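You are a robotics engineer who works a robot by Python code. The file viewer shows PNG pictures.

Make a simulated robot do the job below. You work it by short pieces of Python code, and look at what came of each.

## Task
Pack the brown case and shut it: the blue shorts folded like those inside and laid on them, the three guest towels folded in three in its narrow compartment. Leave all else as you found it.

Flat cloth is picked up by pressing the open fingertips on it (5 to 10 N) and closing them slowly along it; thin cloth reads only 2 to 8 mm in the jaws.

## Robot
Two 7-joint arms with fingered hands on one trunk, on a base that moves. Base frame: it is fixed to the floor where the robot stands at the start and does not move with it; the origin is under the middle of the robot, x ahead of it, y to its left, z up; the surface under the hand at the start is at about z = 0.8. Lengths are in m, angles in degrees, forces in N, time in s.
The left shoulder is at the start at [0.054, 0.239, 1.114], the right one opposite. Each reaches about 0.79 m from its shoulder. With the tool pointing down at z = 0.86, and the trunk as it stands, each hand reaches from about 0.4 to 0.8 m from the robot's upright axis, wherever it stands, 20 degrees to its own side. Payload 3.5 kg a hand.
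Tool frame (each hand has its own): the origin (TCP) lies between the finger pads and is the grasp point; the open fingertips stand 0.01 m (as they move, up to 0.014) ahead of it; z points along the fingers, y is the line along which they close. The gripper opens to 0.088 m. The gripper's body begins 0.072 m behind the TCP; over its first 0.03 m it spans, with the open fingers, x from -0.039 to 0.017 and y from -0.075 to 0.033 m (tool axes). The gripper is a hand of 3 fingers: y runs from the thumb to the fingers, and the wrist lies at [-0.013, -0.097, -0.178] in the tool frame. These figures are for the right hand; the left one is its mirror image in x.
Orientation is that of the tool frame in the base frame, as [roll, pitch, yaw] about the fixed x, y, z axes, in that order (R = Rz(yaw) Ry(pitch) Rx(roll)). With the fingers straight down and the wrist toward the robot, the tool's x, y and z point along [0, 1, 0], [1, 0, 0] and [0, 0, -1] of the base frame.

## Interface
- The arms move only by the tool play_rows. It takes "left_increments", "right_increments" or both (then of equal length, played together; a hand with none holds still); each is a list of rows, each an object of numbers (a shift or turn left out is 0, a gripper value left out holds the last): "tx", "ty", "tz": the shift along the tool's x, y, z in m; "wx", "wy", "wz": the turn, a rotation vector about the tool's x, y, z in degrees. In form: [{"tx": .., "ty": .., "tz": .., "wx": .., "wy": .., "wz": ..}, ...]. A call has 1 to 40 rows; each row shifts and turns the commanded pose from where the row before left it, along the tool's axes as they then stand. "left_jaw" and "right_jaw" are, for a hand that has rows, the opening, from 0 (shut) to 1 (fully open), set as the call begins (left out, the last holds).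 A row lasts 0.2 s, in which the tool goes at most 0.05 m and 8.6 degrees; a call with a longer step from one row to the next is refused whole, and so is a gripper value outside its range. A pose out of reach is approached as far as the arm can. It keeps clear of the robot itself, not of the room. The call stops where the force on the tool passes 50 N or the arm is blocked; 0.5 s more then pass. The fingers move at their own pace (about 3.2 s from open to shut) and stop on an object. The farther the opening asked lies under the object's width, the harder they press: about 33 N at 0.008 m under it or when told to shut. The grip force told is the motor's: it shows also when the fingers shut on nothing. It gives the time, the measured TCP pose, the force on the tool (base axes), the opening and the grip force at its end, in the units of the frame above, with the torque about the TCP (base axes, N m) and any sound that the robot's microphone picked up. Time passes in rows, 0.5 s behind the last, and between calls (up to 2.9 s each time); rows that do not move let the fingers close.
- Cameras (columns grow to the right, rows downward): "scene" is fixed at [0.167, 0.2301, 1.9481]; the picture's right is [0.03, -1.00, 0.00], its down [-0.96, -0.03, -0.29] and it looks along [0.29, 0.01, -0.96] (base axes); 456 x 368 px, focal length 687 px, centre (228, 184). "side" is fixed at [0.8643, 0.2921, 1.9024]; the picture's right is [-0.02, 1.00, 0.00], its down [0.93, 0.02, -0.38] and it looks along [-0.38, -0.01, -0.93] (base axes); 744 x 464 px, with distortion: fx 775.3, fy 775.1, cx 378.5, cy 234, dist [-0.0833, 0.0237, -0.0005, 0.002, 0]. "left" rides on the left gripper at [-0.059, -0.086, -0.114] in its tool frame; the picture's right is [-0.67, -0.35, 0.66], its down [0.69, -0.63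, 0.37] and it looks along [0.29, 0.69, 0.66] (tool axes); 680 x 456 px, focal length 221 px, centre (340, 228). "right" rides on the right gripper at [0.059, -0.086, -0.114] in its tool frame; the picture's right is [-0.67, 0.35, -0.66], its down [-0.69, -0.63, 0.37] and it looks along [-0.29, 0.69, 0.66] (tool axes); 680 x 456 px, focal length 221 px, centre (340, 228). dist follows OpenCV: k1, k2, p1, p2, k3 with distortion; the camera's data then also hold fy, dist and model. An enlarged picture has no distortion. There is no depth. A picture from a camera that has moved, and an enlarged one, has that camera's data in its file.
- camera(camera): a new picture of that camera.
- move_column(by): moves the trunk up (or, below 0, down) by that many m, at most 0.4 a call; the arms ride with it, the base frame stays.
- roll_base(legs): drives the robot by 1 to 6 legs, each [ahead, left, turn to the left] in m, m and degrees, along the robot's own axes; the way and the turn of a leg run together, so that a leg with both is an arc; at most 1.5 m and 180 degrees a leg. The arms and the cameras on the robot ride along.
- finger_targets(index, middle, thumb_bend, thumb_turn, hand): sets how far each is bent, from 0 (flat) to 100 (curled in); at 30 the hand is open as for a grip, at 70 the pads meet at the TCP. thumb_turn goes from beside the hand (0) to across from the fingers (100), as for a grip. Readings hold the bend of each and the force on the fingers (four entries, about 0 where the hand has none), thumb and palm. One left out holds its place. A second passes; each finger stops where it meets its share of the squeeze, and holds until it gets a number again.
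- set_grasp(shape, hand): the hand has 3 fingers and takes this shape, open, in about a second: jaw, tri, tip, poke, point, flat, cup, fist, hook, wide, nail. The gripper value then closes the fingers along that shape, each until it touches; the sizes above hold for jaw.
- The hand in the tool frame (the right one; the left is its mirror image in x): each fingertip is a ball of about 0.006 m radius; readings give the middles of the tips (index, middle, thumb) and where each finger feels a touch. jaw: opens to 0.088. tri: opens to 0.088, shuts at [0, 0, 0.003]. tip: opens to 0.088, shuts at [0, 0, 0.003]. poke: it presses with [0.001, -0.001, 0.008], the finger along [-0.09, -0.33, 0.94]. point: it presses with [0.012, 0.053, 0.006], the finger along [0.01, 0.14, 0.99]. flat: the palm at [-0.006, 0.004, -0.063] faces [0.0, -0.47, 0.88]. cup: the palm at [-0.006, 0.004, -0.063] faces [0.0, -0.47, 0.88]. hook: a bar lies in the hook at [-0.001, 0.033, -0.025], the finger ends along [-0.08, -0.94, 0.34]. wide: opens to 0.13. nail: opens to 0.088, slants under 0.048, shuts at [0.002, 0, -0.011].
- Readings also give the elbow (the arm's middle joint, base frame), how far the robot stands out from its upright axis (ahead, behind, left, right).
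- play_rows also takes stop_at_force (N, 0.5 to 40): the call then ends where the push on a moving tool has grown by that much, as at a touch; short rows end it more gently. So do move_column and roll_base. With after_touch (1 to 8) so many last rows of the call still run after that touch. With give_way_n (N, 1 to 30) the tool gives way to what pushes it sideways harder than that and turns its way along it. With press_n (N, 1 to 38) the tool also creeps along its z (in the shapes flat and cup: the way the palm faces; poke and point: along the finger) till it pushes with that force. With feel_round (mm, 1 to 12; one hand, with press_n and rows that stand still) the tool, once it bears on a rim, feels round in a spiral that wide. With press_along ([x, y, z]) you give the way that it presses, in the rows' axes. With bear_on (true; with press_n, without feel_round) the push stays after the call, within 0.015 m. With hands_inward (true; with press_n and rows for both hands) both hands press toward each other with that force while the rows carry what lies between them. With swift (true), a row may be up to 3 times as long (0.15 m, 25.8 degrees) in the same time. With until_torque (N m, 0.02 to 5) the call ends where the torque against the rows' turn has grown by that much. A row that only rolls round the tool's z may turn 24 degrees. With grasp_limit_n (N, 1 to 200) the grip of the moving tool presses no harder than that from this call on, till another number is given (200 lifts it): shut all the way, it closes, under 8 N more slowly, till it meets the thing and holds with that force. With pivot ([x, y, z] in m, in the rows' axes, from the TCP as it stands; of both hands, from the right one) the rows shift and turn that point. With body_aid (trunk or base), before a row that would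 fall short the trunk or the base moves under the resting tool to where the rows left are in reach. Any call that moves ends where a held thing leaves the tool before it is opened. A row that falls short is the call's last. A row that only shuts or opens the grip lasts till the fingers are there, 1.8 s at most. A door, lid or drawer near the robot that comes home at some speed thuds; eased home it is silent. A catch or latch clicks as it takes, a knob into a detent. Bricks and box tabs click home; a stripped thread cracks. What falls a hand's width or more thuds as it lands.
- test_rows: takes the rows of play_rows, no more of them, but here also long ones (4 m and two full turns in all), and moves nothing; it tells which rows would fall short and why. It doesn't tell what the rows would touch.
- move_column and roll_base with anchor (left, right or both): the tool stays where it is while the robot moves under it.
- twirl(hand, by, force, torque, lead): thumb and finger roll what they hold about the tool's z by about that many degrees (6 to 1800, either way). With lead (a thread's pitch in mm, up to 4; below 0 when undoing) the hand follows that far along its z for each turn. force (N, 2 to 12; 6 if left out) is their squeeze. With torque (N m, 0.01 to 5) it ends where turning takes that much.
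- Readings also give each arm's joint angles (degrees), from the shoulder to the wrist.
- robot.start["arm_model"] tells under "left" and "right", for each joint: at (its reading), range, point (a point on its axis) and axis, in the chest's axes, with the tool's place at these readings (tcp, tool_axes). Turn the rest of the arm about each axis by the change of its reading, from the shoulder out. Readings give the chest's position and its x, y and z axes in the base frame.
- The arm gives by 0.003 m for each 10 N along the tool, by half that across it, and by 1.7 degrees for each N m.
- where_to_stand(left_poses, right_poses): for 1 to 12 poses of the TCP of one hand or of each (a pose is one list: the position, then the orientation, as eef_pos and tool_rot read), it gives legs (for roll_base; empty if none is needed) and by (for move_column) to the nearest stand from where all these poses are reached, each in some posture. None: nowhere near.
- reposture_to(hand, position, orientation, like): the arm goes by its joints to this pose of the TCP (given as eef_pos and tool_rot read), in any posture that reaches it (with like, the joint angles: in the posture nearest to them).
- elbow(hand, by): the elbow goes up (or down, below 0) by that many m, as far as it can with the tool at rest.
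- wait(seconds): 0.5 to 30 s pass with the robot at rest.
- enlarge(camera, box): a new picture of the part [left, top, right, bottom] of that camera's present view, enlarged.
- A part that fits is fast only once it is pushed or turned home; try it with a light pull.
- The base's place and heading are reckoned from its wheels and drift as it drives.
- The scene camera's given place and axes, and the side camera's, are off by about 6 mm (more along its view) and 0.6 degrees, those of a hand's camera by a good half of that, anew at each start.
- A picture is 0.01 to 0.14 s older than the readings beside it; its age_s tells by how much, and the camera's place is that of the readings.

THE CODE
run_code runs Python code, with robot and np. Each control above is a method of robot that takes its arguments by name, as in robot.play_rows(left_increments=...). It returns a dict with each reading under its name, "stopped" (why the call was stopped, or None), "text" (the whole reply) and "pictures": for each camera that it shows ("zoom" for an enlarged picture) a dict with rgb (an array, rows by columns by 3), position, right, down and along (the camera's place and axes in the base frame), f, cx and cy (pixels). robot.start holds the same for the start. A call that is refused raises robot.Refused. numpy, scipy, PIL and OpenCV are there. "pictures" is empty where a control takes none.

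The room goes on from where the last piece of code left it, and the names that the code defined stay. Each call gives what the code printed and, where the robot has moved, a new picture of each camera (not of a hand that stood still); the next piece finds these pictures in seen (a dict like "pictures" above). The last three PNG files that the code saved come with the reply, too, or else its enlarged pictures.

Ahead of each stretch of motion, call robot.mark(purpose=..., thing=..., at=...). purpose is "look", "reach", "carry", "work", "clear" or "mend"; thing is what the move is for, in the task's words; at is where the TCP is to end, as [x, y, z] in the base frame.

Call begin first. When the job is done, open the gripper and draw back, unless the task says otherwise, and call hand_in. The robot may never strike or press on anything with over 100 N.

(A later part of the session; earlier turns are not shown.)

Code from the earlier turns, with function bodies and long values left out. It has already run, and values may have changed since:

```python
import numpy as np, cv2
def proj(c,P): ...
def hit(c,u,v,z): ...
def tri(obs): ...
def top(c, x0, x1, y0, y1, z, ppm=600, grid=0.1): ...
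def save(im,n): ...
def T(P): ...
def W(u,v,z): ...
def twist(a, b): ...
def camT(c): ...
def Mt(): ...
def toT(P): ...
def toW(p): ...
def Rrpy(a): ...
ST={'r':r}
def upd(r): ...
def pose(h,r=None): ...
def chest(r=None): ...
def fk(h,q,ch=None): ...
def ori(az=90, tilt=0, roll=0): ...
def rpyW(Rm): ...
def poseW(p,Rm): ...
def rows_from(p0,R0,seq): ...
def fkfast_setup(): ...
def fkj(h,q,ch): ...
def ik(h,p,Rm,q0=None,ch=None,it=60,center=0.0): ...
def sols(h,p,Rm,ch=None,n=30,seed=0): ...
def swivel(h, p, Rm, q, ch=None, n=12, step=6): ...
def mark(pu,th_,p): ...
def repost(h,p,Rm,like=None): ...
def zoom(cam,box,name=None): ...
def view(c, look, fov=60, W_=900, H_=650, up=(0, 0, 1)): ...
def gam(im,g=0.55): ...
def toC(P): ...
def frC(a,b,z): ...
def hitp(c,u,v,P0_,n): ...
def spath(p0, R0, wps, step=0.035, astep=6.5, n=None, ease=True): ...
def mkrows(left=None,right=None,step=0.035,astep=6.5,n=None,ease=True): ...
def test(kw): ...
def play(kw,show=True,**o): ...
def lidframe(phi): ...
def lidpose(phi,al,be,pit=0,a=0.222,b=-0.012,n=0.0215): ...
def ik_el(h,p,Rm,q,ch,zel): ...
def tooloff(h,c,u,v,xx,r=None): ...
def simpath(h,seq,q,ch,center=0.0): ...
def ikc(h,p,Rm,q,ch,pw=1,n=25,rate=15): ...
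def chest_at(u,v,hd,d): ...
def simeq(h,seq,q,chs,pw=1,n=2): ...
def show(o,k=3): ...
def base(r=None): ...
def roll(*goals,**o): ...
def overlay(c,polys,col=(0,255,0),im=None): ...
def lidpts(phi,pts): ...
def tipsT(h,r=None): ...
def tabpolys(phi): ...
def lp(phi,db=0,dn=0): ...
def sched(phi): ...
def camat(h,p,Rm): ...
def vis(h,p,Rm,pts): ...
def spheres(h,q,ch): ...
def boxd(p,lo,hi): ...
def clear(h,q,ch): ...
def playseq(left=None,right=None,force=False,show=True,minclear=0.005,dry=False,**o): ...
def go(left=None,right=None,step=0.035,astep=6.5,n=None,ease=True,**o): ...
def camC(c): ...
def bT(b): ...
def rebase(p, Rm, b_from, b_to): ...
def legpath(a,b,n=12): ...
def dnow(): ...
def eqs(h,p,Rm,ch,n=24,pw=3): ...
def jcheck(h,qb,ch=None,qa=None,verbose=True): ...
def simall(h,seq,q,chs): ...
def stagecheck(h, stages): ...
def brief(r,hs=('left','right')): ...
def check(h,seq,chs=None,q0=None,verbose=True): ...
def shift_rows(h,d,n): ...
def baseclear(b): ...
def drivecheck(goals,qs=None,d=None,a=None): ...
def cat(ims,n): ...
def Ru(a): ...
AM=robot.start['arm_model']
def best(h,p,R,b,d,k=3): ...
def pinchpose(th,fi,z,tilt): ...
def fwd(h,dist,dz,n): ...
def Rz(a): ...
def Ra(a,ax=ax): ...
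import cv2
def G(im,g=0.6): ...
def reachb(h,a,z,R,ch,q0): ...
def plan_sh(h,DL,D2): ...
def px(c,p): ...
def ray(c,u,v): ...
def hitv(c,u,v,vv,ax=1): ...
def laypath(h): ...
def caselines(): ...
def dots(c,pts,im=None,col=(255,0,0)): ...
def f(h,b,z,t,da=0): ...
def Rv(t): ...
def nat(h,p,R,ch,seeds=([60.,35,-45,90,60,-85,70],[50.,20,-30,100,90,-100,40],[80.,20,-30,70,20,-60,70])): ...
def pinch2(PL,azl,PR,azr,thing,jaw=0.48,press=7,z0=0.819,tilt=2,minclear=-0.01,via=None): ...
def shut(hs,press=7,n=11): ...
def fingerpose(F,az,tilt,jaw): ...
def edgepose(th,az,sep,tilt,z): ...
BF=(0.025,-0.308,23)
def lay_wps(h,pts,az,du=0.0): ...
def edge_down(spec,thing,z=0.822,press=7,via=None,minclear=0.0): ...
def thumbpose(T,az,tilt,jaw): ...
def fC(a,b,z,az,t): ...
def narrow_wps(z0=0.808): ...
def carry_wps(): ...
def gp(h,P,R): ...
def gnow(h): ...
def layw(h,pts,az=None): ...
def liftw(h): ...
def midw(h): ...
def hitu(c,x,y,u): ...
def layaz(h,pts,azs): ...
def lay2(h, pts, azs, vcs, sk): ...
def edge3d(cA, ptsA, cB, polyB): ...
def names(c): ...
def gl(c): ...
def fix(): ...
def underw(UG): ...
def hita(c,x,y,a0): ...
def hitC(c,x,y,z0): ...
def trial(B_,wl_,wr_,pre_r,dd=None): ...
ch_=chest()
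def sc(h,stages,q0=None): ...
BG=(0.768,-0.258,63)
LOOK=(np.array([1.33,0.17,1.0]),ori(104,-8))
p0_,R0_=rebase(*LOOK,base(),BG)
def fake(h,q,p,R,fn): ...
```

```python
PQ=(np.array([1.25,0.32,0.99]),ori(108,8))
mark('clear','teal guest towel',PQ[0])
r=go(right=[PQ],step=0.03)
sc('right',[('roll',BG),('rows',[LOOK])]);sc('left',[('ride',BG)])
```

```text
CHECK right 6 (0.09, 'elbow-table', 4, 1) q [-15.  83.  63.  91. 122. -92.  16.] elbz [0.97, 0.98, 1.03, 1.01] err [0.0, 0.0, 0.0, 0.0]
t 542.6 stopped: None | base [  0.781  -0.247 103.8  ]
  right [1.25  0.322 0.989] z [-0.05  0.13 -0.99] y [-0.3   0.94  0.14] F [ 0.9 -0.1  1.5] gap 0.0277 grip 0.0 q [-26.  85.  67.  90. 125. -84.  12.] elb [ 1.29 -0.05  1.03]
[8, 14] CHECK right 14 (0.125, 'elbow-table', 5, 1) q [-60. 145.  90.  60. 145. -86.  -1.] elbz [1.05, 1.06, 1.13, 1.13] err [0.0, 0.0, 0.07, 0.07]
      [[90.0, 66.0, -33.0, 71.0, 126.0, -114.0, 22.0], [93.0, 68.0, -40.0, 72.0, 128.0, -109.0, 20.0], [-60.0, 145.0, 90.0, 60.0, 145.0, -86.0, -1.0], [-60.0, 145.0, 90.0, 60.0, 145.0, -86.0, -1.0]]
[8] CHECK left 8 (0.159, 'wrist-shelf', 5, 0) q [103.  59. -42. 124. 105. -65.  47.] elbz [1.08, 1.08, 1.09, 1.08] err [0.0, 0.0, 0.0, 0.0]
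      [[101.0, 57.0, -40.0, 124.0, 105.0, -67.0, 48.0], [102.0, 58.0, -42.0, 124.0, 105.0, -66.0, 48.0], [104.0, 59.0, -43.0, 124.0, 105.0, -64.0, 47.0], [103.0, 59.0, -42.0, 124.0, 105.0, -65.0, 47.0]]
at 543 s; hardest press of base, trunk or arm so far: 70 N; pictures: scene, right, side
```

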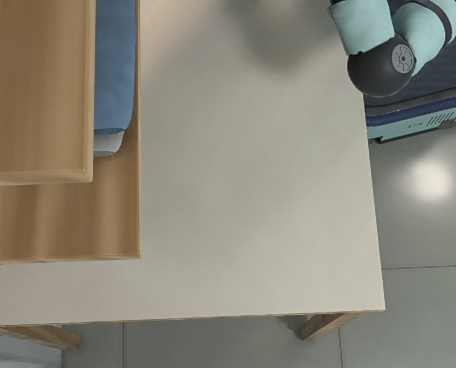

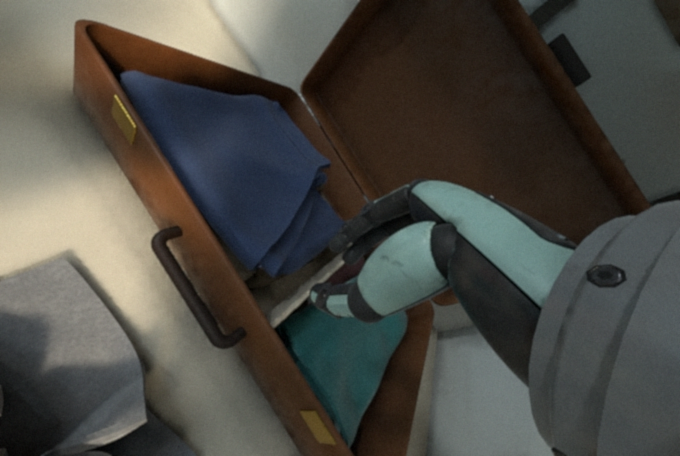

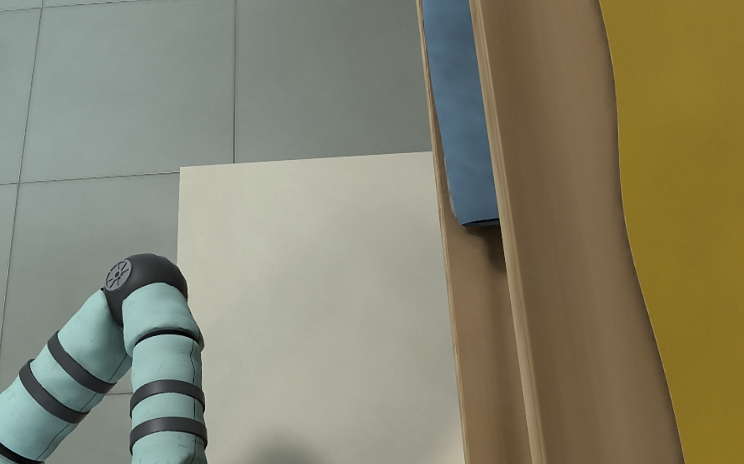

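```python
mark('reach','grey guest towel',pose('right')[0])
r=upd(robot.elbow(hand='right',by=-0.04));brief(r,['right'])
d_,ends=stagecheck('right',[('roll',BG),('rows',[LOOK])]);print([e[0].tolist() for e in ends])
print(baseclear(BG),[round(baseclear(b_),3) for b_ in legpath(base(),BG,6)])
if all(e[0][0]>50 for e in ends):
    r=roll(BG,anchor='right')
```

```text
t 543.7 stopped: None | base [  0.781  -0.247 103.8  ]
  right [1.25  0.321 0.99 ] z [-0.04  0.13 -0.99] y [-0.3   0.94  0.14] F [0.5 0.3 1.1] gap 0.0277 grip 0.1 q [ -9.  81.  61.  91. 122. -97.  18.] elb [ 1.29 -0.03  1.  ]
[8, 14] CHECK right 14 (0.121, 'elbow-table', 0, 1) q [-60. 145.  90.  60. 145. -86.  -1.] elbz [1.05, 1.06, 1.13, 1.13] err [0.0, 0.0, 0.069, 0.069]
[[90.0, 66.0, -33.0, 71.0, 126.0, -114.0, 22.0], [93.0, 68.0, -40.0, 72.0, 128.0, -109.0, 20.0], [-60.0, 145.0, 90.0, 60.0, 145.0, -86.0, -1.0], [-60.0, 145.0, 90.0, 60.0, 145.0, -86.0, -1.0]]
0.028115445326987197 [np.float64(0.048), np.float64(0.054), np.float64(0.053), np.float64(0.042), np.float64(0.035), np.float64(0.028)]
at 544 s; hardest press of base, trunk or arm so far: 70 N; pictures: scene, side
```

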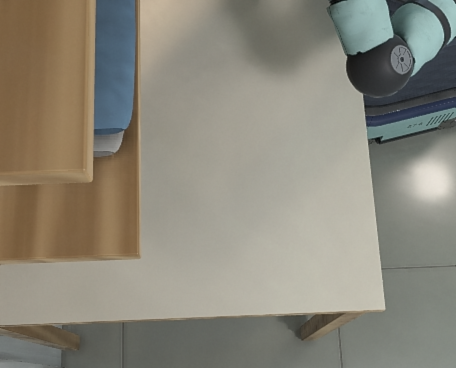

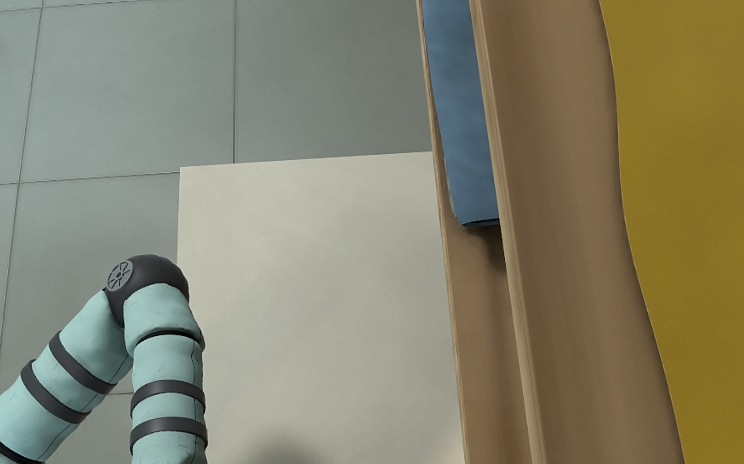

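```python
mark('reach','grey guest towel',pose('right')[0])
r=roll(BG,anchor='right')
```

```text
t 545.9 stopped: None | base [ 0.778 -0.249 94.8  ]
  left [0.775 0.184 1.08 ] z [ 0.38  0.18 -0.91] y [0.82 0.4  0.42] F [ 1.1  2.7 -1.2] gap 0.0307 grip 0.1 q [104.  60. -42. 124. 106. -65.  47.] elb [0.36 0.09 1.09]
  right [1.251 0.322 0.989] z [-0.05  0.14 -0.99] y [-0.3   0.94  0.14] F [ 0.6  0.8 -0.8] gap 0.0277 grip 0.0 q [  3.  97.  34.  88. 126. -76.  10.] elb [ 1.3  -0.06  1.06]
  > cut short: leg 1
at 546 s; hardest press of base, trunk or arm so far: 70 N; pictures: scene, left, side
```

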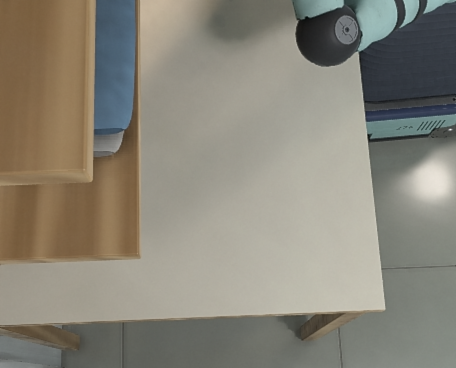

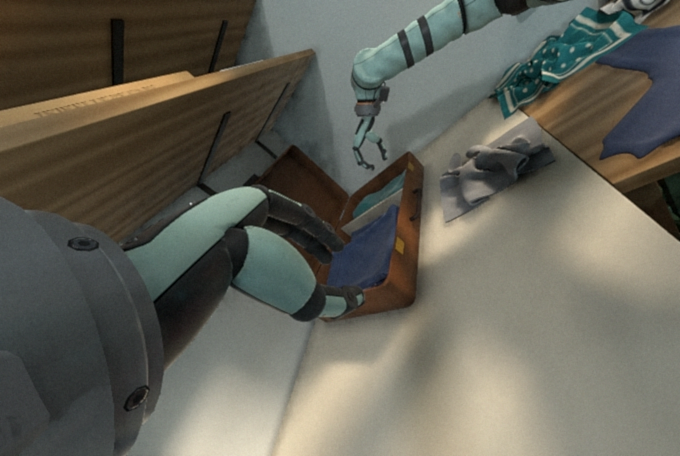

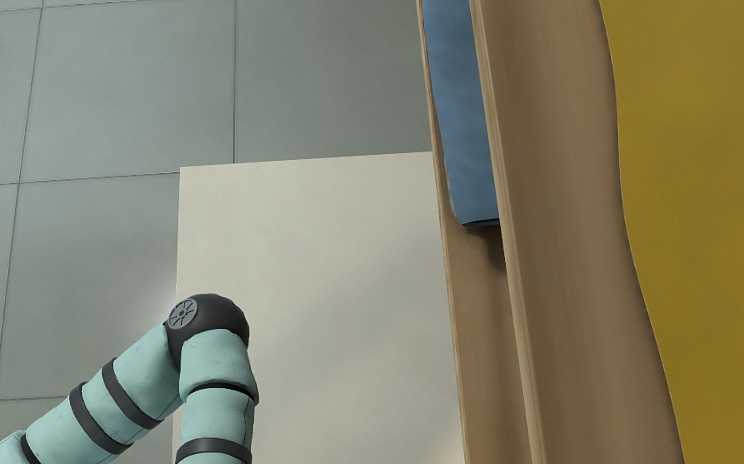

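```python
print(r['text'])
d_,ends=stagecheck('right',[('roll',BG),('rows',[LOOK])]);print([e[0].tolist() for e in ends])
```

```text
time: 545.9
left_eef_pos: [1.0562, 0.2262, 1.0799]
left_tool_rot: [155.1, 0.1, 120.4]
left_force: [0.9, 2.8, -1.2]
left_ft_torque: [0.1, -0.11, -0.31]
left_finger_gap: 0.0307
left_finger_force: 0.1
left_shape: jaw
left_bend: [56.0, 56.0, 56.0, 100.0]
left_finger forces: [0.0, 0.1, 0.0, 0.0, 0.0, 0.1]
left_fingertips: [[-0.0049, 0.0206, 0.0036], [0.0093, 0.0215, 0.0039], [0.0, -0.0226, 0.0018]]
left_joint angles: [103.9, 59.5, -42.5, 124.1, 105.6, -64.7, 47.3]
left_elbow: [0.65, 0.104, 1.087]
right_eef_pos: [1.5203, 0.4011, 0.9892]
right_tool_rot: [171.7, -0.1, -157.8]
right_force: [0.5, 0.8, -0.8]
right_ft_torque: [0.08, -0.06, 0.11]
right_finger_gap: 0.0277
right_finger_force: 0.0
right_shape: jaw
right_bend: [58.0, 58.0, 57.0, 100.0]
right_finger forces: [0.0, 0.0, 0.0, 0.0, 0.0, 0.1]
right_fingertips: [[0.0052, 0.0187, 0.0031], [-0.0089, 0.0188, 0.0017], [0.0001, -0.0206, 0.0025]]
right_joint angles: [3.1, 96.9, 33.9, 87.5, 125.8, -76.3, 10.2]
right_elbow: [1.603, 0.02, 1.057]
trunk travel left (down, up): [-0.113, 0.341]
robot x, y, heading: [1.094, -0.2044, 99.3]
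stands out: [0.58, 0.25, 0.46, 0.61]
chest position: [1.0863, -0.1413, 1.0248]
chest axes: [[-0.1536, 0.9401, -0.3043], [-0.987, -0.1609, 0.0012], [-0.0478, 0.3006, 0.9526]]
hardest press of base, trunk or arm so far: 70 N
stops so far: 3
cut short: leg 1
[8, 14] CHECK right 14 (0.158, 'wrist-shelf', 4, 3) q [-60. 145.  90.  60. 145. -86.  -1.] elbz [1.13, 1.13, 1.13, 1.13] err [0.069, 0.069, 0.069, 0.069]
[[-60.0, 145.0, 90.0, 60.0, 145.0, -86.0, -1.0], [-60.0, 145.0, 90.0, 60.0, 145.0, -86.0, -1.0], [-60.0, 145.0, 90.0, 60.0, 145.0, -86.0, -1.0], [-60.0, 145.0, 90.0, 60.0, 145.0, -86.0, -1.0]]
at 546 s; hardest press of base, trunk or arm so far: 70 N; pictures: none, as the robot has not moved
```

```python
cands=[]
for PQ in [(np.array([1.31,0.22,1.0]),ori(104,-4)),LOOK]:
    for s_ in ([80,120,-65,85,145,-70,0],[65,110,-40,85,140,-80,10]):
        q_,e_,ea_,pts_=ik('right',PQ[0],PQ[1],np.array(s_,float),chest(),center=0.0);print(PQ[0],'ik',np.round(q_),round(e_,4),pts_[3],jcheck('right',q_,verbose=(s_[0]==80)))
        cands.append((PQ,q_))
        fake('right',q_,*PQ,lambda:sc('right',[('roll',BG),('rows',[(np.array([1.32,0.24,0.812]),ori(100,-4))])]))
```

```text
[1.253 0.32  0.991] [-0.05  0.14 -0.99] elb [ 1.307 -0.063  1.055] wr [1.303 0.207 1.153] 0.158 wrist-shelf
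    [1.223 0.327 0.989] [ 0.    0.08 -1.  ] elb [ 1.298 -0.046  1.08 ] wr [1.272 0.229 1.16 ] 0.141 wrist-shelf
    [1.214 0.324 0.992] [ 0.07  0.04 -1.  ] elb [ 1.29  -0.042  1.106] wr [1.256 0.236 1.17 ] 0.129 wrist-shelf
    [1.224 0.311 0.999] [ 0.11 -0.   -0.99] elb [ 1.283 -0.052  1.131] wr [1.257 0.23  1.182] 0.121 wrist-shelf
    [1.248 0.289 1.006] [ 0.13 -0.03 -0.99] elb [ 1.279 -0.072  1.15 ] wr [1.274 0.212 1.191] 0.123 wrist-shelf
    [1.279 0.258 1.008] [ 0.1  -0.06 -0.99] elb [ 1.277 -0.102  1.158] wr [1.305 0.181 1.194] 0.14 wrist-shelf
    [1.31 0.22 1.  ] [ 0.02 -0.07 -1.  ] elb [ 1.278 -0.137  1.155] wr [1.343 0.141 1.184] 0.175 wrist-shelf
[1.31 0.22 1.  ] ik [ 81. 130. -66.  93. 150. -74.  -4.] 0.0001 [ 1.278 -0.137  1.155] (np.float64(0.12053123368345775), 'wrist-shelf')
[8, 15] CHECK right 15 (0.052, 'palm-table', 14, 1) q [ 78.  57. -46.  67. 105. -76.   6.] elbz [0.93, 0.94, 0.99, 0.97] err [0.0, 0.0, 0.0, 0.0]
      [[71.0, 47.0, -24.0, 67.0, 94.0, -91.0, 9.0], [73.0, 51.0, -31.0, 67.0, 98.0, -86.0, 8.0], [81.0, 59.0, -53.0, 68.0, 108.0, -72.0, 5.0], [78.0, 57.0, -46.0, 67.0, 105.0, -76.0, 6.0]]
[1.31 0.22 1.  ] ik [ 63. 134. -57.  92. 159. -67. -13.] 0.0 [ 1.261 -0.134  1.185] (np.float64(0.13143650955354633), 'wrist-shelf')
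[8, 15] CHECK right 15 (0.052, 'palm-table', 14, 1) q [ 74.  53. -36.  67. 100. -82.   8.] elbz [0.93, 0.94, 0.95, 0.95] err [0.0, 0.0, 0.0, 0.0]
      [[71.0, 47.0, -24.0, 67.0, 94.0, -91.0, 9.0], [73.0, 51.0, -31.0, 67.0, 98.0, -86.0, 8.0], [74.0, 52.0, -34.0, 67.0, 99.0, -84.0, 8.0], [74.0, 53.0, -36.0, 67.0, 100.0, -82.0, 8.0]]
    [1.253 0.32  0.991] [-0.05  0.14 -0.99] elb [ 1.307 -0.063  1.055] wr [1.303 0.207 1.153] 0.158 wrist-shelf
    [1.222 0.324 0.989] [ 0.03  0.07 -1.  ] elb [ 1.297 -0.046  1.085] wr [1.269 0.229 1.162] 0.139 wrist-shelf
    [1.216 0.316 0.993] [ 0.11  0.01 -0.99] elb [ 1.287 -0.045  1.116] wr [1.252 0.234 1.175] 0.125 wrist-shelf
    [1.232 0.296 1.001] [ 0.17 -0.05 -0.98] elb [ 1.279 -0.059  1.145] wr [1.256 0.224 1.189] 0.118 wrist-shelf
    [1.263 0.264 1.01 ] [ 0.19 -0.09 -0.98] elb [ 1.273 -0.087  1.165] wr [1.279 0.198 1.201] 0.124 wrist-shelf
    [1.299 0.221 1.012] [ 0.15 -0.13 -0.98] elb [ 1.269 -0.124  1.172] wr [1.316 0.157 1.204] 0.15 wrist-shelf
    [1.33 0.17 1.  ] [ 0.03 -0.14 -0.99] elb [ 1.268 -0.167  1.164] wr [1.36  0.104 1.19 ] 0.175 wrist-wall2
[1.33 0.17 1.  ] ik [ 81. 137. -69.  94. 154. -79.  -8.] 0.0 [ 1.268 -0.167  1.164] (np.float64(0.11782962044573278), 'wrist-shelf')
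[8, 15] CHECK right 15 (0.052, 'palm-table', 14, 1) q [ 78.  57. -46.  67. 105. -76.   6.] elbz [0.92, 0.94, 0.98, 0.97] err [0.0, 0.0, 0.0, 0.0]
      [[71.0, 47.0, -23.0, 67.0, 94.0, -91.0, 9.0], [73.0, 52.0, -32.0, 67.0, 98.0, -85.0, 8.0], [79.0, 58.0, -48.0, 67.0, 106.0, -74.0, 6.0], [78.0, 57.0, -46.0, 67.0, 105.0, -76.0, 6.0]]
[1.33 0.17 1.  ] ik [ 67. 139. -63.  94. 162. -73. -16.] 0.0001 [ 1.251 -0.162  1.192] (np.float64(0.12818289776835437), 'wrist-shelf')
[8, 15] CHECK right 15 (0.052, 'palm-table', 14, 1) q [ 75.  54. -38.  67. 101. -81.   7.] elbz [0.92, 0.94, 0.94, 0.95] err [0.0, 0.0, 0.0, 0.0]
      [[71.0, 47.0, -23.0, 67.0, 94.0, -91.0, 9.0], [73.0, 52.0, -32.0, 67.0, 98.0, -85.0, 8.0], [73.0, 51.0, -31.0, 67.0, 98.0, -85.0, 8.0], [75.0, 54.0, -38.0, 67.0, 101.0, -81.0, 7.0]]
at 546 s; hardest press of base, trunk or arm so far: 70 N; pictures: none, as the robot has not moved
```

```python
PQ,q_=cands[2]
mark('reach','grey guest towel',PQ[0])
r=repost('right',*PQ,like=q_);brief(r,['right'])
zg1=zoom('right',[0,100,400,456]);save(G(zg1['rgb'],0.6),'a.png')
if abs(r['right_joint angles'][0]-81)<25:
    r=roll(BG,anchor='right')
```

```text
t 548.4 stopped: None | base [ 0.778 -0.249 94.8  ]
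  right [1.33 0.17 1.  ] z [ 0.04 -0.14 -0.99] y [-0.24  0.96 -0.14] F [1.5 0.6 0. ] gap 0.0277 grip 0.1 q [ 80. 137. -68.  94. 155. -79.  -9.] elb [ 1.26 -0.17  1.17]
t 553.7 stopped: None | base [ 0.762 -0.26  62.7  ]
  left [0.994 0.112 1.08 ] z [ 0.42 -0.05 -0.91] y [ 0.9  -0.09  0.42] F [ 1.2  0.1 -1.1] gap 0.0307 grip 0.0 q [104.  60. -43. 124. 106. -65.  48.] elb [0.59 0.25 1.09]
  right [1.331 0.168 1.   ] z [ 0.03 -0.14 -0.99] y [-0.24  0.96 -0.14] F [0.8 0.  1.9] gap 0.0277 grip 0.0 q [  97.   71.  -48.   73.  130. -104.   18.] elb [ 1.32 -0.16  1.08]
at 554 s; hardest press of base, trunk or arm so far: 70 N; pictures: scene, right, left, side, a.png
```

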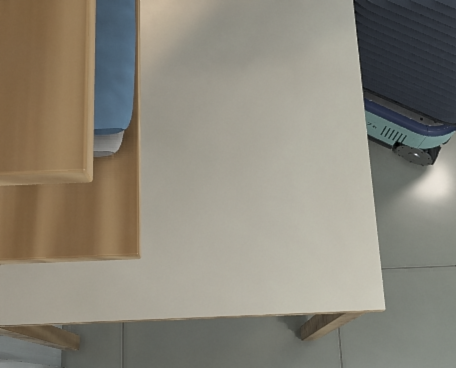

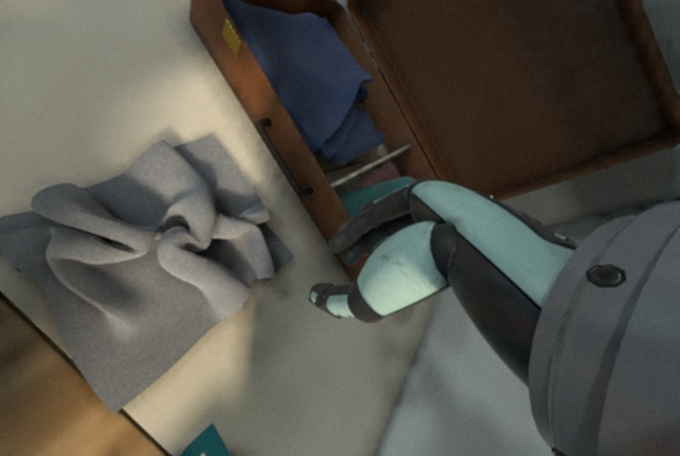

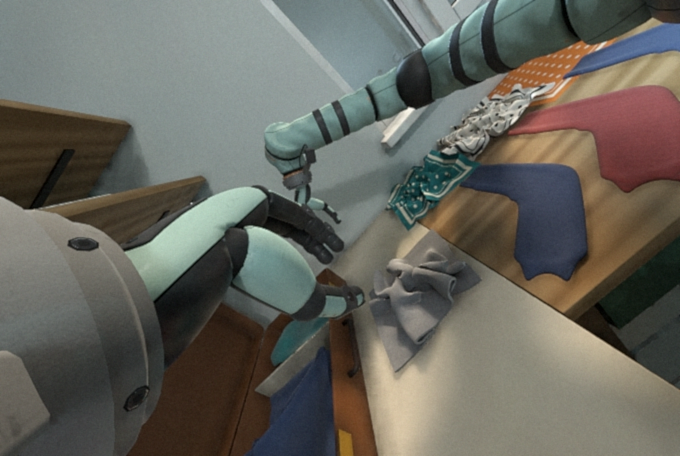

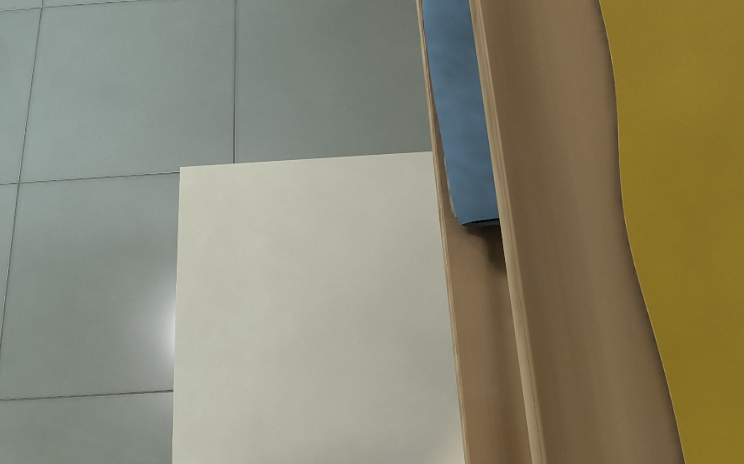

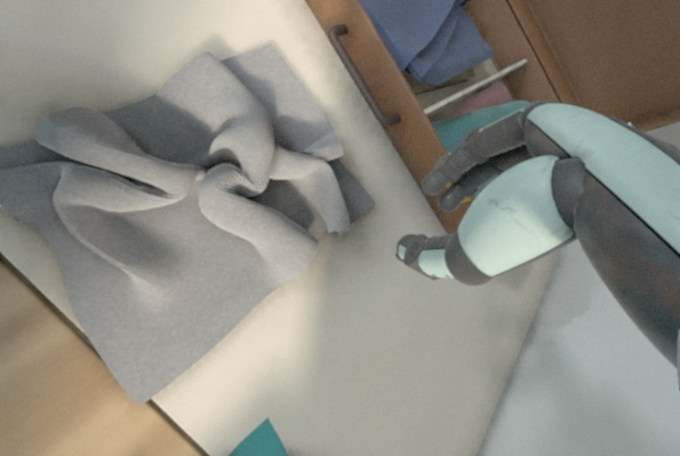

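```python
cr=camT(seen['right']);cl=camT(seen['left'])
zr=zoom('right',[170,160,330,330]);zl=zoom('left',[350,220,500,380])
cat([G(zr['rgb'],0.6),G(zl['rgb'],0.6)],'a.png')
zr2=zoom('right',[0,110,320,420])
a=top(zr2,1.07,1.42,-0.03,0.34,0.804,1800,0.05);b=top(zl,1.07,1.42,-0.03,0.34,0.804,1800,0.05)
cat([G(a,0.6),G(b,0.6)],'b.png')
```

```text
at 554 s; hardest press of base, trunk or arm so far: 70 N; pictures: a.png, b.png
```

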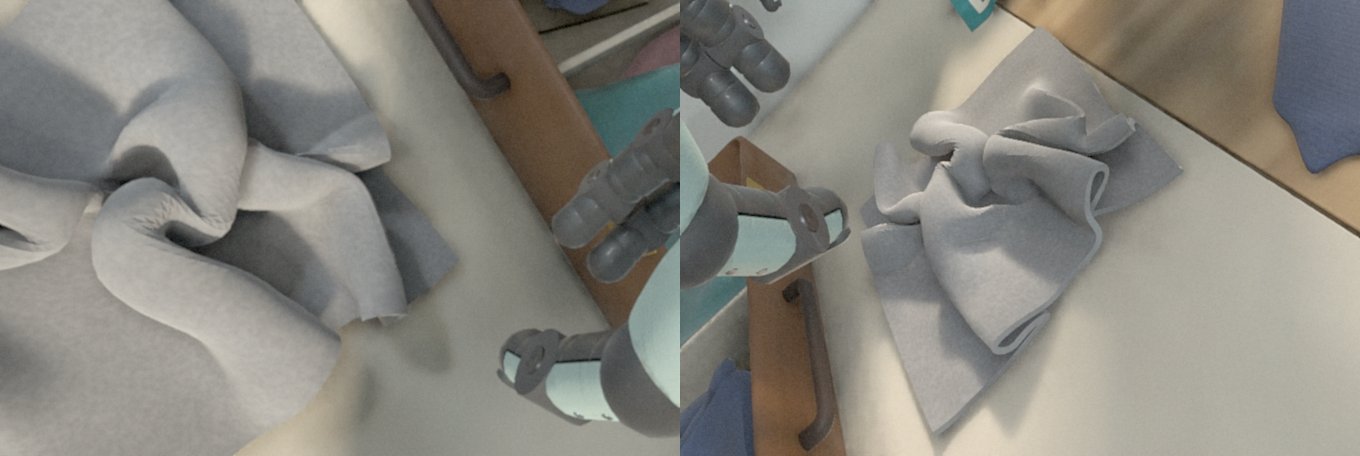

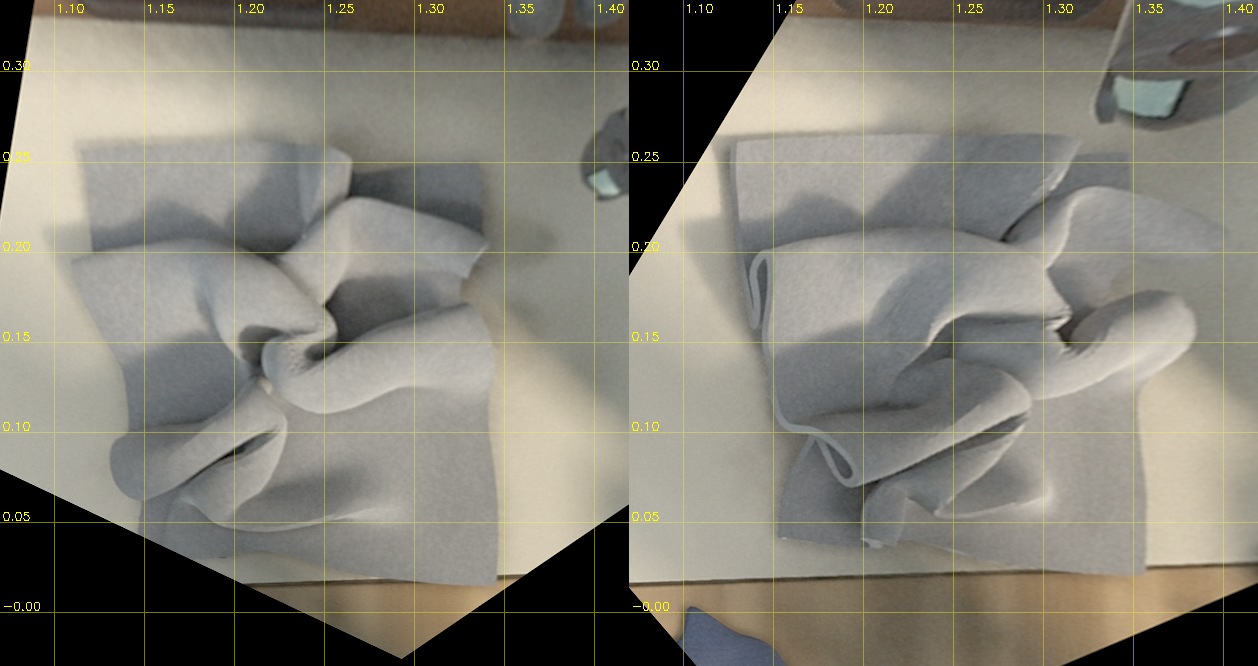

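```python
zr=zoom('right',[230,195,310,295]);zl=zoom('left',[360,255,430,320]);
cat([G(zr['rgb'],0.5),G(zl['rgb'],0.6)],'a.png')
print('FL',tri([(cr,213,134),(cl,395,373)]),'FR',tri([(cr,293,257),(cl,369,293)]),'NR',tri([(cr,116,412),(cl,431,230)]))
print(zr['position'],zl['position'])
```

```text
FL (array([1.12 , 0.255, 0.813]), array([0.001, 0.001])) FR (array([1.334, 0.246, 0.813]), array([0.002, 0.002])) NR (array([1.343, 0.022, 0.813]), array([0.003, 0.003]))
[1.292 0.087 1.125] [0.862 0.066 1.147]
at 554 s; hardest press of base, trunk or arm so far: 70 N; pictures: a.png
```

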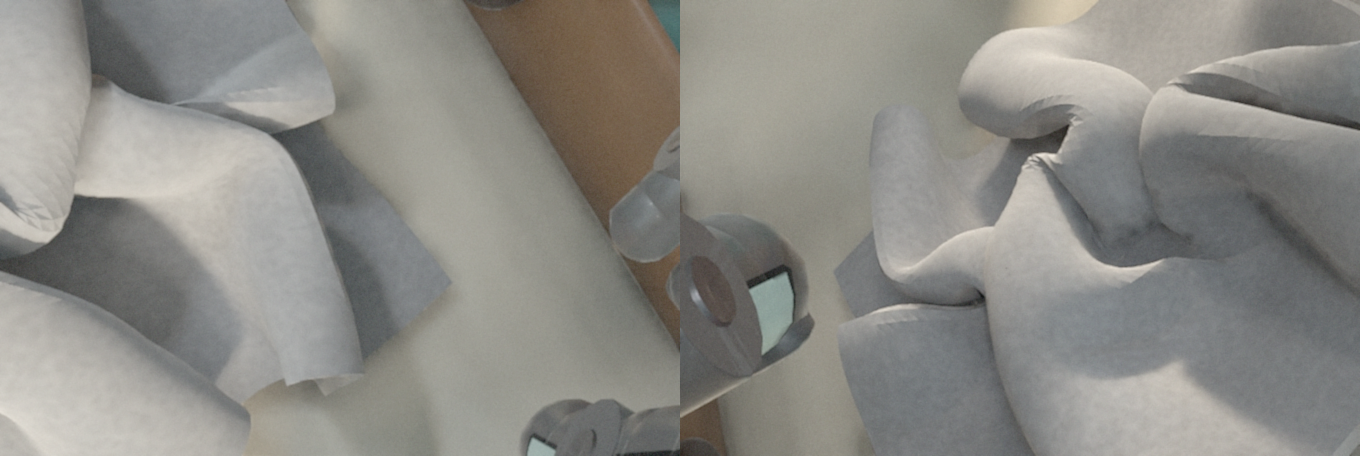

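```python
print('ridge end',tri([(zr,358,374),(zl,197,112)]),'ridge end near',tri([(zr,288,383),(zl,238,112)]))
print('ridge knee',tri([(zr,283,150),(zl,200,258)]),'pleat',tri([(zr,333,108),(zl,160,328)]),'FR',tri([(zr,452,283),(zl,154,270)]))
print('handle',tri([(cr,259,124),(cl,358,374)]),tri([(cr,300,193),(cl,349,324)]))
```

```text
ridge end (array([1.334, 0.191, 0.848]), array([0.001, 0.001])) ridge end near (array([1.325, 0.178, 0.842]), array([0.003, 0.003]))
ridge knee (array([1.271, 0.211, 0.849]), array([0.002, 0.002])) pleat (array([1.267, 0.236, 0.842]), array([0.003, 0.003])) FR (array([1.335, 0.249, 0.812]), array([0.002, 0.002]))
handle (array([1.139, 0.309, 0.845]), array([0.001, 0.001])) (array([1.257, 0.305, 0.844]), array([0.003, 0.003]))
at 554 s; hardest press of base, trunk or arm so far: 70 N; pictures: none, as the robot has not moved
```

```python
zz=zoom('left',[280,165,360,235])
pr,Rr=pose('right')
im=G(zz['rgb'],0.6)
im=dots(zz,[pr+Rr@[0,y_,z_] for y_ in np.arange(-0.06,0.061,0.01) for z_ in np.arange(-0.1,0.011,0.01)],im,(255,255,0))
im=dots(zz,[pr+Rr@[0,0,z_] for z_ in np.arange(-0.1,0.011,0.01)]+[pr+Rr@[0,y_,0] for y_ in np.arange(-0.06,0.061,0.01)],im,(255,0,0))
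im=dots(zz,list(tipsT('right')),im,(0,0,255))
save(cv2.resize(im,None,fx=1.6,fy=1.6),'a.png')
```

```text
at 554 s; hardest press of base, trunk or arm so far: 70 N; pictures: a.png
```

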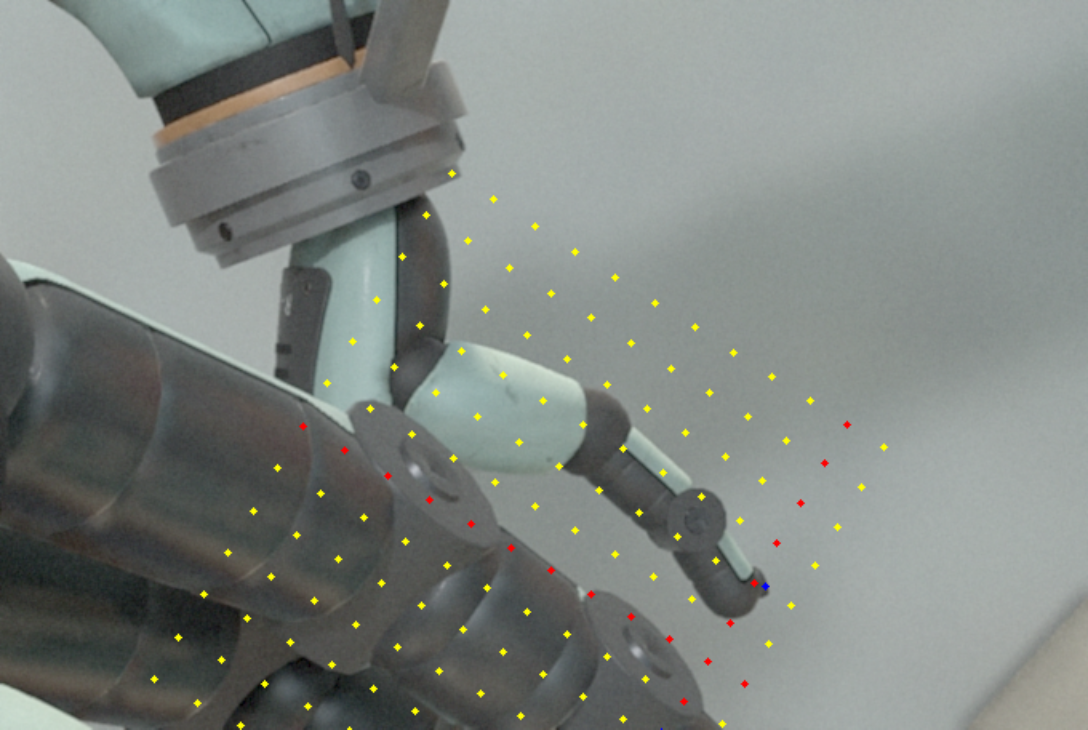

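```python
def edgepose2(th_,az,sep,tilt,z): return edgepose(th_,az,sep,tilt,z)
SL=((1.104,0.220),20,0.062,4.0);SR=((1.320,0.217),96,0.052,-5.0)
PL=edgepose(*SL,0.822);PRg=edgepose(*SR,0.822)
print(PL[0],PL[2],PRg[0],PRg[2])
for nm,(P_,R_,J_),sx in (('L',PL,-1),('R',PRg,1)):
    s_=0.0065+0.0435*J_
    print(nm,'tips',[(P_+R_@t_).round(3).tolist() for t_ in ([0.005*sx,s_,0.003],[-0.009*sx,s_,0.003],[0,-s_,0.002])],'back',(P_+R_@[0,0.055,-0.03]).round(3),'cam',(P_+R_@[0.059*sx,-0.086,-0.114]).round(3),'wrist',(P_+R_@[-0.013*sx,-0.097,-0.178]).round(3))
SP=0.20
def liftg(h):
    s=-1 if h=='left' else 1
    out=[]
    for u_,v_,z_,t_,azl,azr in [(1.215,0.215,0.90,4,24,97),(1.15,0.185,1.03,20,32,102),(1.0,0.17,1.16,42,40,108),(0.86,0.17,1.25,55,44,112)]:
        out.append((np.array([u_+s*SP/2,v_,z_]),Ru(t_)@ori(azl if h=='left' else azr,0)))
    return out
LAYG=[(0.555,1.24,55),(0.54,1.195,55),(0.485,1.162,52),(0.43,1.125,48),(0.36,1.065,40),(0.295,0.995,25),(0.25,0.935,10),(0.285,0.91,-5),(0.335,0.882,-20),(0.39,0.826,-34)]
for azl in (-25,-40):
    sc('left',[('rows',[(PL[0]+[0,0,0.03],PL[1]),PL[:2]]),('rows',liftg('left')),('ride',BF),('rows',[(np.array([u_,0.215,z_]),Rv(t_)@ori(azl,0)) for u_,z_,t_ in LAYG])])
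sc('right',[('rows',[(PRg[0]+[0,0,0.03],PRg[1]),PRg[:2]]),('rows',liftg('right')),('ride',BF),('rows',[(np.array([u_,0.015,z_]),Rv(t_)@ori(60,0)) for u_,z_,t_ in LAYG])])
```

```text
[1.133 0.231 0.822] 0.5632183908045978 [1.317 0.243 0.822] 0.4482758620689655
L tips [[1.164, 0.237, 0.821], [1.159, 0.25, 0.821], [1.104, 0.22, 0.818]] back [1.183 0.249 0.856] cam [1.065 0.143 0.93 ] wrist [1.026 0.205 0.993]
R tips [[1.31, 0.268, 0.817], [1.324, 0.269, 0.817], [1.32, 0.217, 0.822]] back [1.311 0.3   0.847] cam [1.267 0.161 0.943] wrist [1.339 0.164 1.008]
[11, 31, 39, 73] CHECK left 73 (0.024, 'wrist-shelf', 50, 0) q [-61. 145.  59.  71. 162. -82. -12.] elbz [1.0, 1.02, 1.07, 1.12] err [0.0, 0.0, 0.0, 0.01]
      [[74.0, 71.0, -46.0, 80.0, 137.0, -116.0, 21.0], [79.0, 73.0, -56.0, 80.0, 138.0, -109.0, 16.0], [96.0, 77.0, -83.0, 81.0, 144.0, -95.0, 6.0], [-61.0, 145.0, 59.0, 71.0, 162.0, -82.0, -12.0]]
[11, 31, 39, 73] CHECK left 73 (0.003, 'wrist-shelf', 50, 3) q [  76.   68.  -48.   72.  147. -123.    8.] elbz [0.99, 1.01, 1.11, 0.99] err [0.0, 0.0, 0.016, 0.0]
      [[76.0, 67.0, -47.0, 72.0, 147.0, -123.0, 9.0], [80.0, 70.0, -57.0, 72.0, 149.0, -117.0, 4.0], [-64.0, 145.0, 65.0, 71.0, 162.0, -87.0, -20.0], [76.0, 68.0, -48.0, 72.0, 147.0, -123.0, 8.0]]
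[7, 27, 35, 65] CHECK right 65 (0.051, 'palm-table', 64, 3) q [ 91.  22. -61.  88. 101. -78.  75.] elbz [0.95, 0.96, 0.93, 0.95] err [0.028, 0.0, 0.0, 0.0]
      [[89.0, 21.0, -59.0, 88.0, 100.0, -80.0, 76.0], [92.0, 23.0, -62.0, 89.0, 101.0, -77.0, 75.0], [87.0, 19.0, -55.0, 88.0, 98.0, -85.0, 76.0], [91.0, 22.0, -61.0, 88.0, 101.0, -78.0, 75.0]]
at 554 s; hardest press of base, trunk or arm so far: 70 N; pictures: none, as the robot has not moved
```

```python
SL=((1.104,0.217),19,0.062,4.0)
PL=edgepose(*SL,0.85);PRg=edgepose(*SR,0.855)
mark('reach','grey guest towel',PRg[0]-[0,0,0.04])
r=go(left=[(PL[0]+[-0.03,-0.025,0.07],ori(12,10)),PL[:2]],right=[(PRg[0]+[0.002,-0.012,0.05],ori(98,-6)),PRg[:2]],left_jaw=float(PL[2]),right_jaw=float(PRg[2]),step=0.03)
zl=zoom('left',[260,170,480,400]);zr=zoom('right',[200,170,420,400])
def drop(h): return [np.array([t_[0],t_[1],0.805]) for t_ in tipsT(h)]
cat([dots(zl,drop('left'),G(zl['rgb'],0.6)),dots(zr,drop('right'),G(zr['rgb'],0.6))],'a.png')
a=top(zl,1.07,1.25,0.16,0.34,0.805,3000,0.02);b=top(zr,1.22,1.40,0.16,0.34,0.805,3000,0.02)
cat([G(a,0.6),G(b,0.6)],'b.png');print(np.round(tipsT('left'),3),np.round(tipsT('right'),3))
```

```text
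CHECK left 12 (0.066, 'elbow-table', 11, 0) q [ 97.  29. -65.  85.  80. -72.  56.] elbz [0.93, 0.98, 1.0, 1.0] err [0.0, 0.0, 0.0, 0.0]
CHECK right 12 (0.096, 'palm-table', 11, 3) q [ 82.  57. -45.  69. 104. -83.  16.] elbz [0.95, 0.97, 1.0, 0.99] err [0.0, 0.0, 0.0, 0.0]
t 556.6 stopped: None | base [ 0.762 -0.26  62.7  ]
  left [1.133 0.228 0.849] z [ 0.06  0.02 -1.  ] y [0.94 0.32 0.07] F [1.3 2.2 0. ] gap 0.0483 grip 0.1 q [100.  30. -68.  85.  80. -70.  57.] elb [0.74 0.24 1.01]
  right [1.317 0.243 0.855] z [ 0.01 -0.09 -1.  ] y [-0.1   0.99 -0.09] F [-0.7 -0.2  2.1] gap 0.0395 grip 0.0 q [ 84.  59. -49.  70. 106. -80.  16.] elb [ 1.3  -0.12  1.  ]
[[1.163 0.233 0.848]
 [1.16  0.246 0.848]
 [1.103 0.218 0.845]] [[1.311 0.267 0.849]
 [1.325 0.269 0.849]
 [1.32  0.217 0.856]]
at 557 s; hardest press of base, trunk or arm so far: 70 N; pictures: scene, right, left, side, a.png, b.png
```

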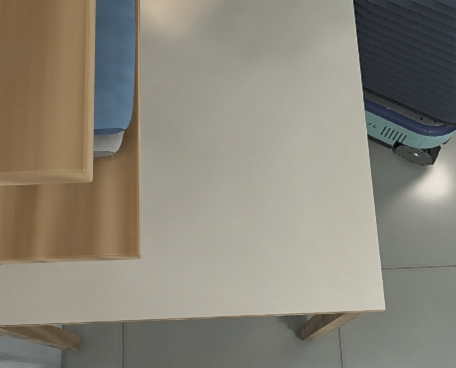

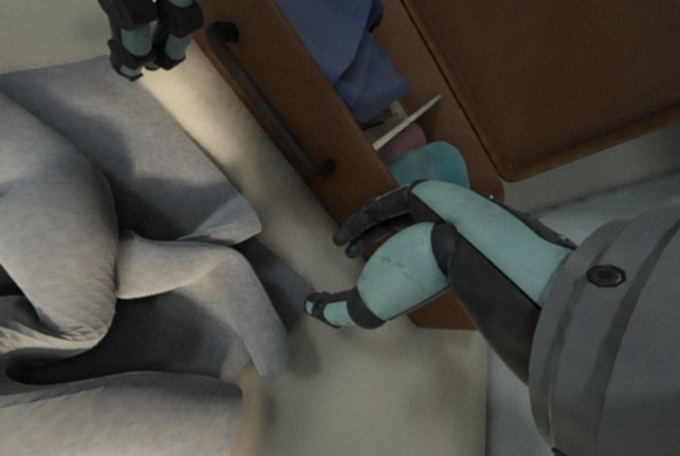

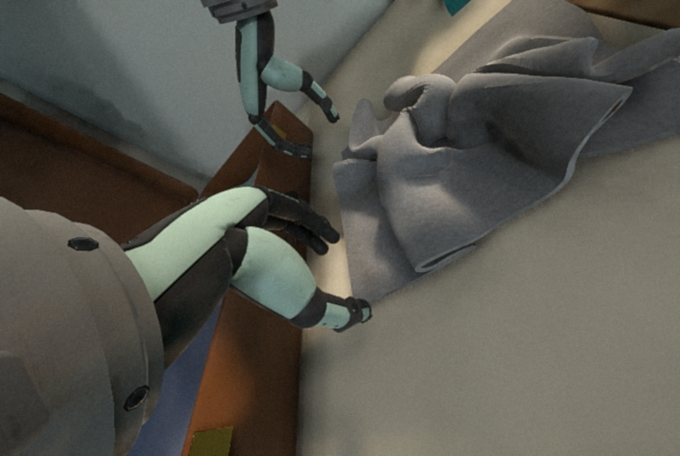

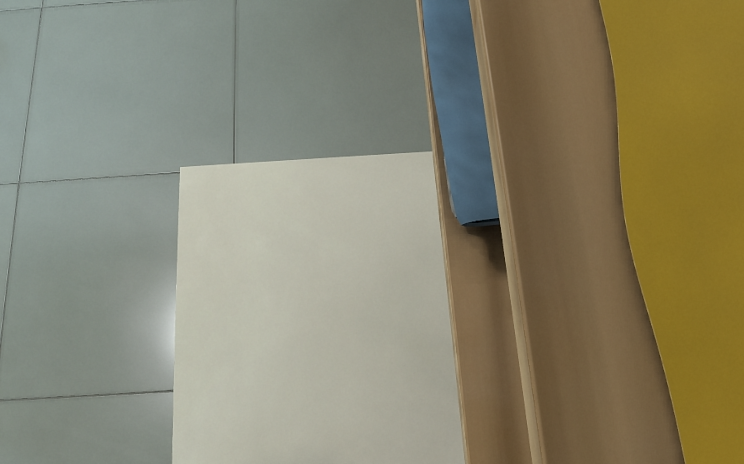

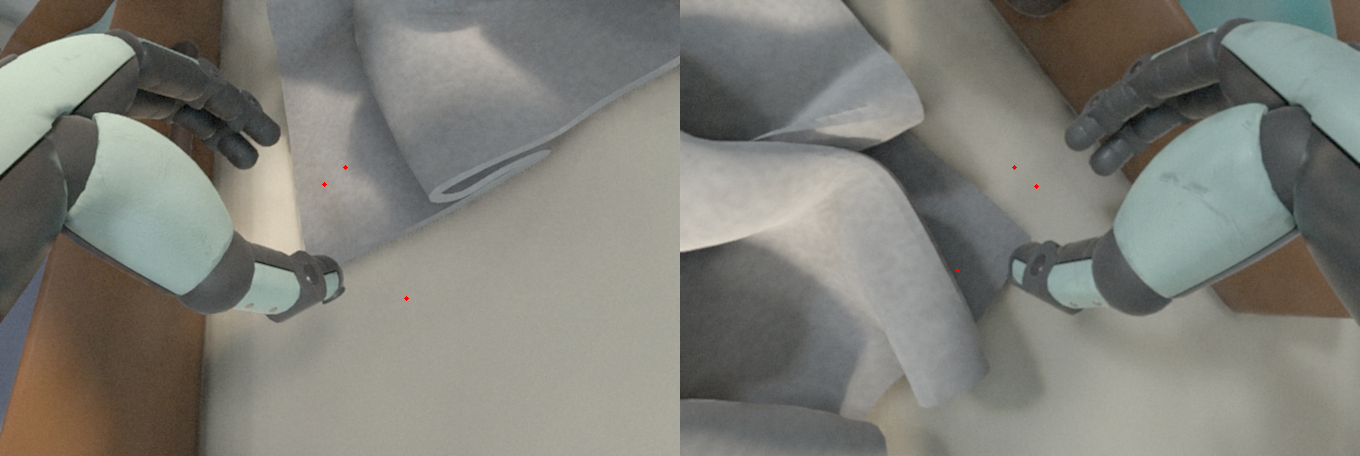

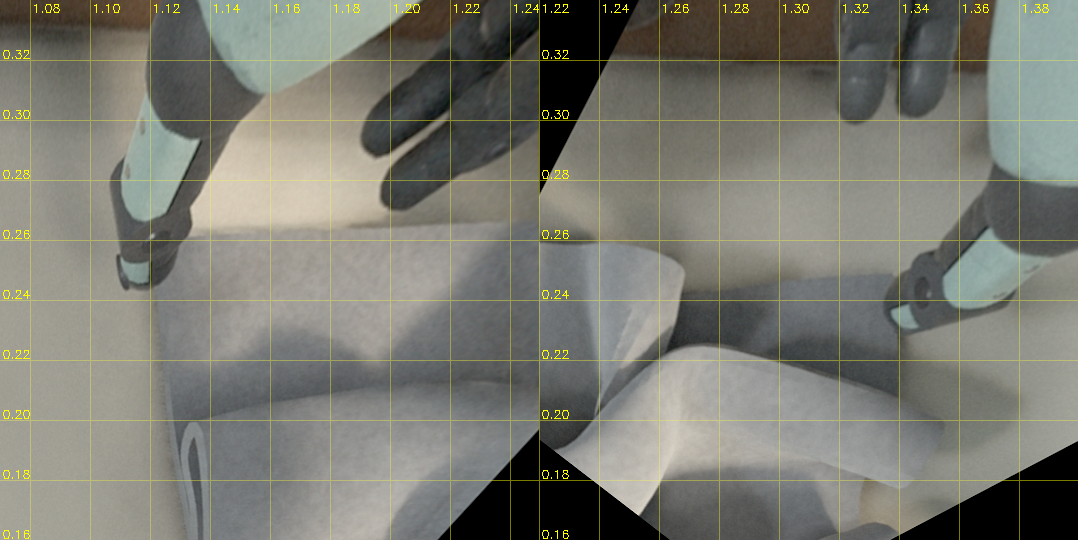

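```python
SL=((1.105,0.221),19,0.062,4.0);SR=((1.319,0.215),96,0.052,-5.0)
PL=edgepose(*SL,0.82);PRg=edgepose(*SR,0.82)
mark('reach','grey guest towel',PRg[0]-[0,0,0.008])
r=go(left=[PL[:2]],right=[PRg[:2]],step=0.014)
hs=['left','right']
r=play({h+'_increments':[dict(tz=0.002)]*2+[dict(tx=0.0)]*5 for h in hs},press_n=7.5)
print([np.round(tipsT(h),3).tolist() for h in hs])
zl=zoom('left',[280,190,440,360]);zr=zoom('right',[240,190,400,360])
cat([G(zl['rgb'],0.55),G(zr['rgb'],0.5)],'a.png')
```

```text
CHECK left 3 (0.041, 'elbow-table', 2, 0) q [ 95.  28. -67.  84.  76. -68.  55.] elbz [0.9, 0.96, 0.99, 0.98] err [0.0, 0.0, 0.0, 0.0]
CHECK right 3 (0.061, 'palm-table', 2, 3) q [ 80.  58. -48.  70. 102. -77.  15.] elbz [0.93, 0.96, 0.98, 0.98] err [0.0, 0.0, 0.0, 0.0]
t 557.7 stopped: None | base [ 0.762 -0.26  62.7  ]
  left [1.135 0.23  0.821] z [ 0.07  0.02 -1.  ] y [0.94 0.33 0.07] F [-0.9  1.7 -0.1] gap 0.0483 grip 0.1 q [ 96.  28. -68.  84.  76. -67.  56.] elb [0.74 0.23 0.99]
  right [1.316 0.241 0.82 ] z [ 0.01 -0.09 -1.  ] y [-0.1   0.99 -0.09] F [0.4 0.8 2.1] gap 0.0395 grip 0.0 q [ 80.  59. -49.  71. 103. -76.  15.] elb [ 1.3  -0.13  0.98]
t 559.5 stopped: None | base [ 0.762 -0.26  62.7  ]
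  left [1.135 0.231 0.812] z [ 0.06  0.02 -1.  ] y [0.94 0.32 0.07] F [0.4 0.1 9.1] gap 0.0498 grip 0.0 q [ 96.  28. -69.  83.  76. -66.  55.] elb [0.74 0.23 0.98]
  right [1.316 0.24  0.812] z [ 0.01 -0.08 -1.  ] y [-0.11  0.99 -0.08] F [0.9 1.4 5.7] gap 0.0397 grip 0.2 q [ 79.  58. -49.  71. 103. -75.  13.] elb [ 1.3  -0.13  0.98]
[[[1.166, 0.236, 0.811], [1.162, 0.249, 0.81], [1.105, 0.221, 0.807]], [[1.308, 0.264, 0.807], [1.323, 0.265, 0.806], [1.319, 0.214, 0.813]]]
at 560 s; hardest press of base, trunk or arm so far: 70 N; pictures: scene, right, left, side, a.png
```

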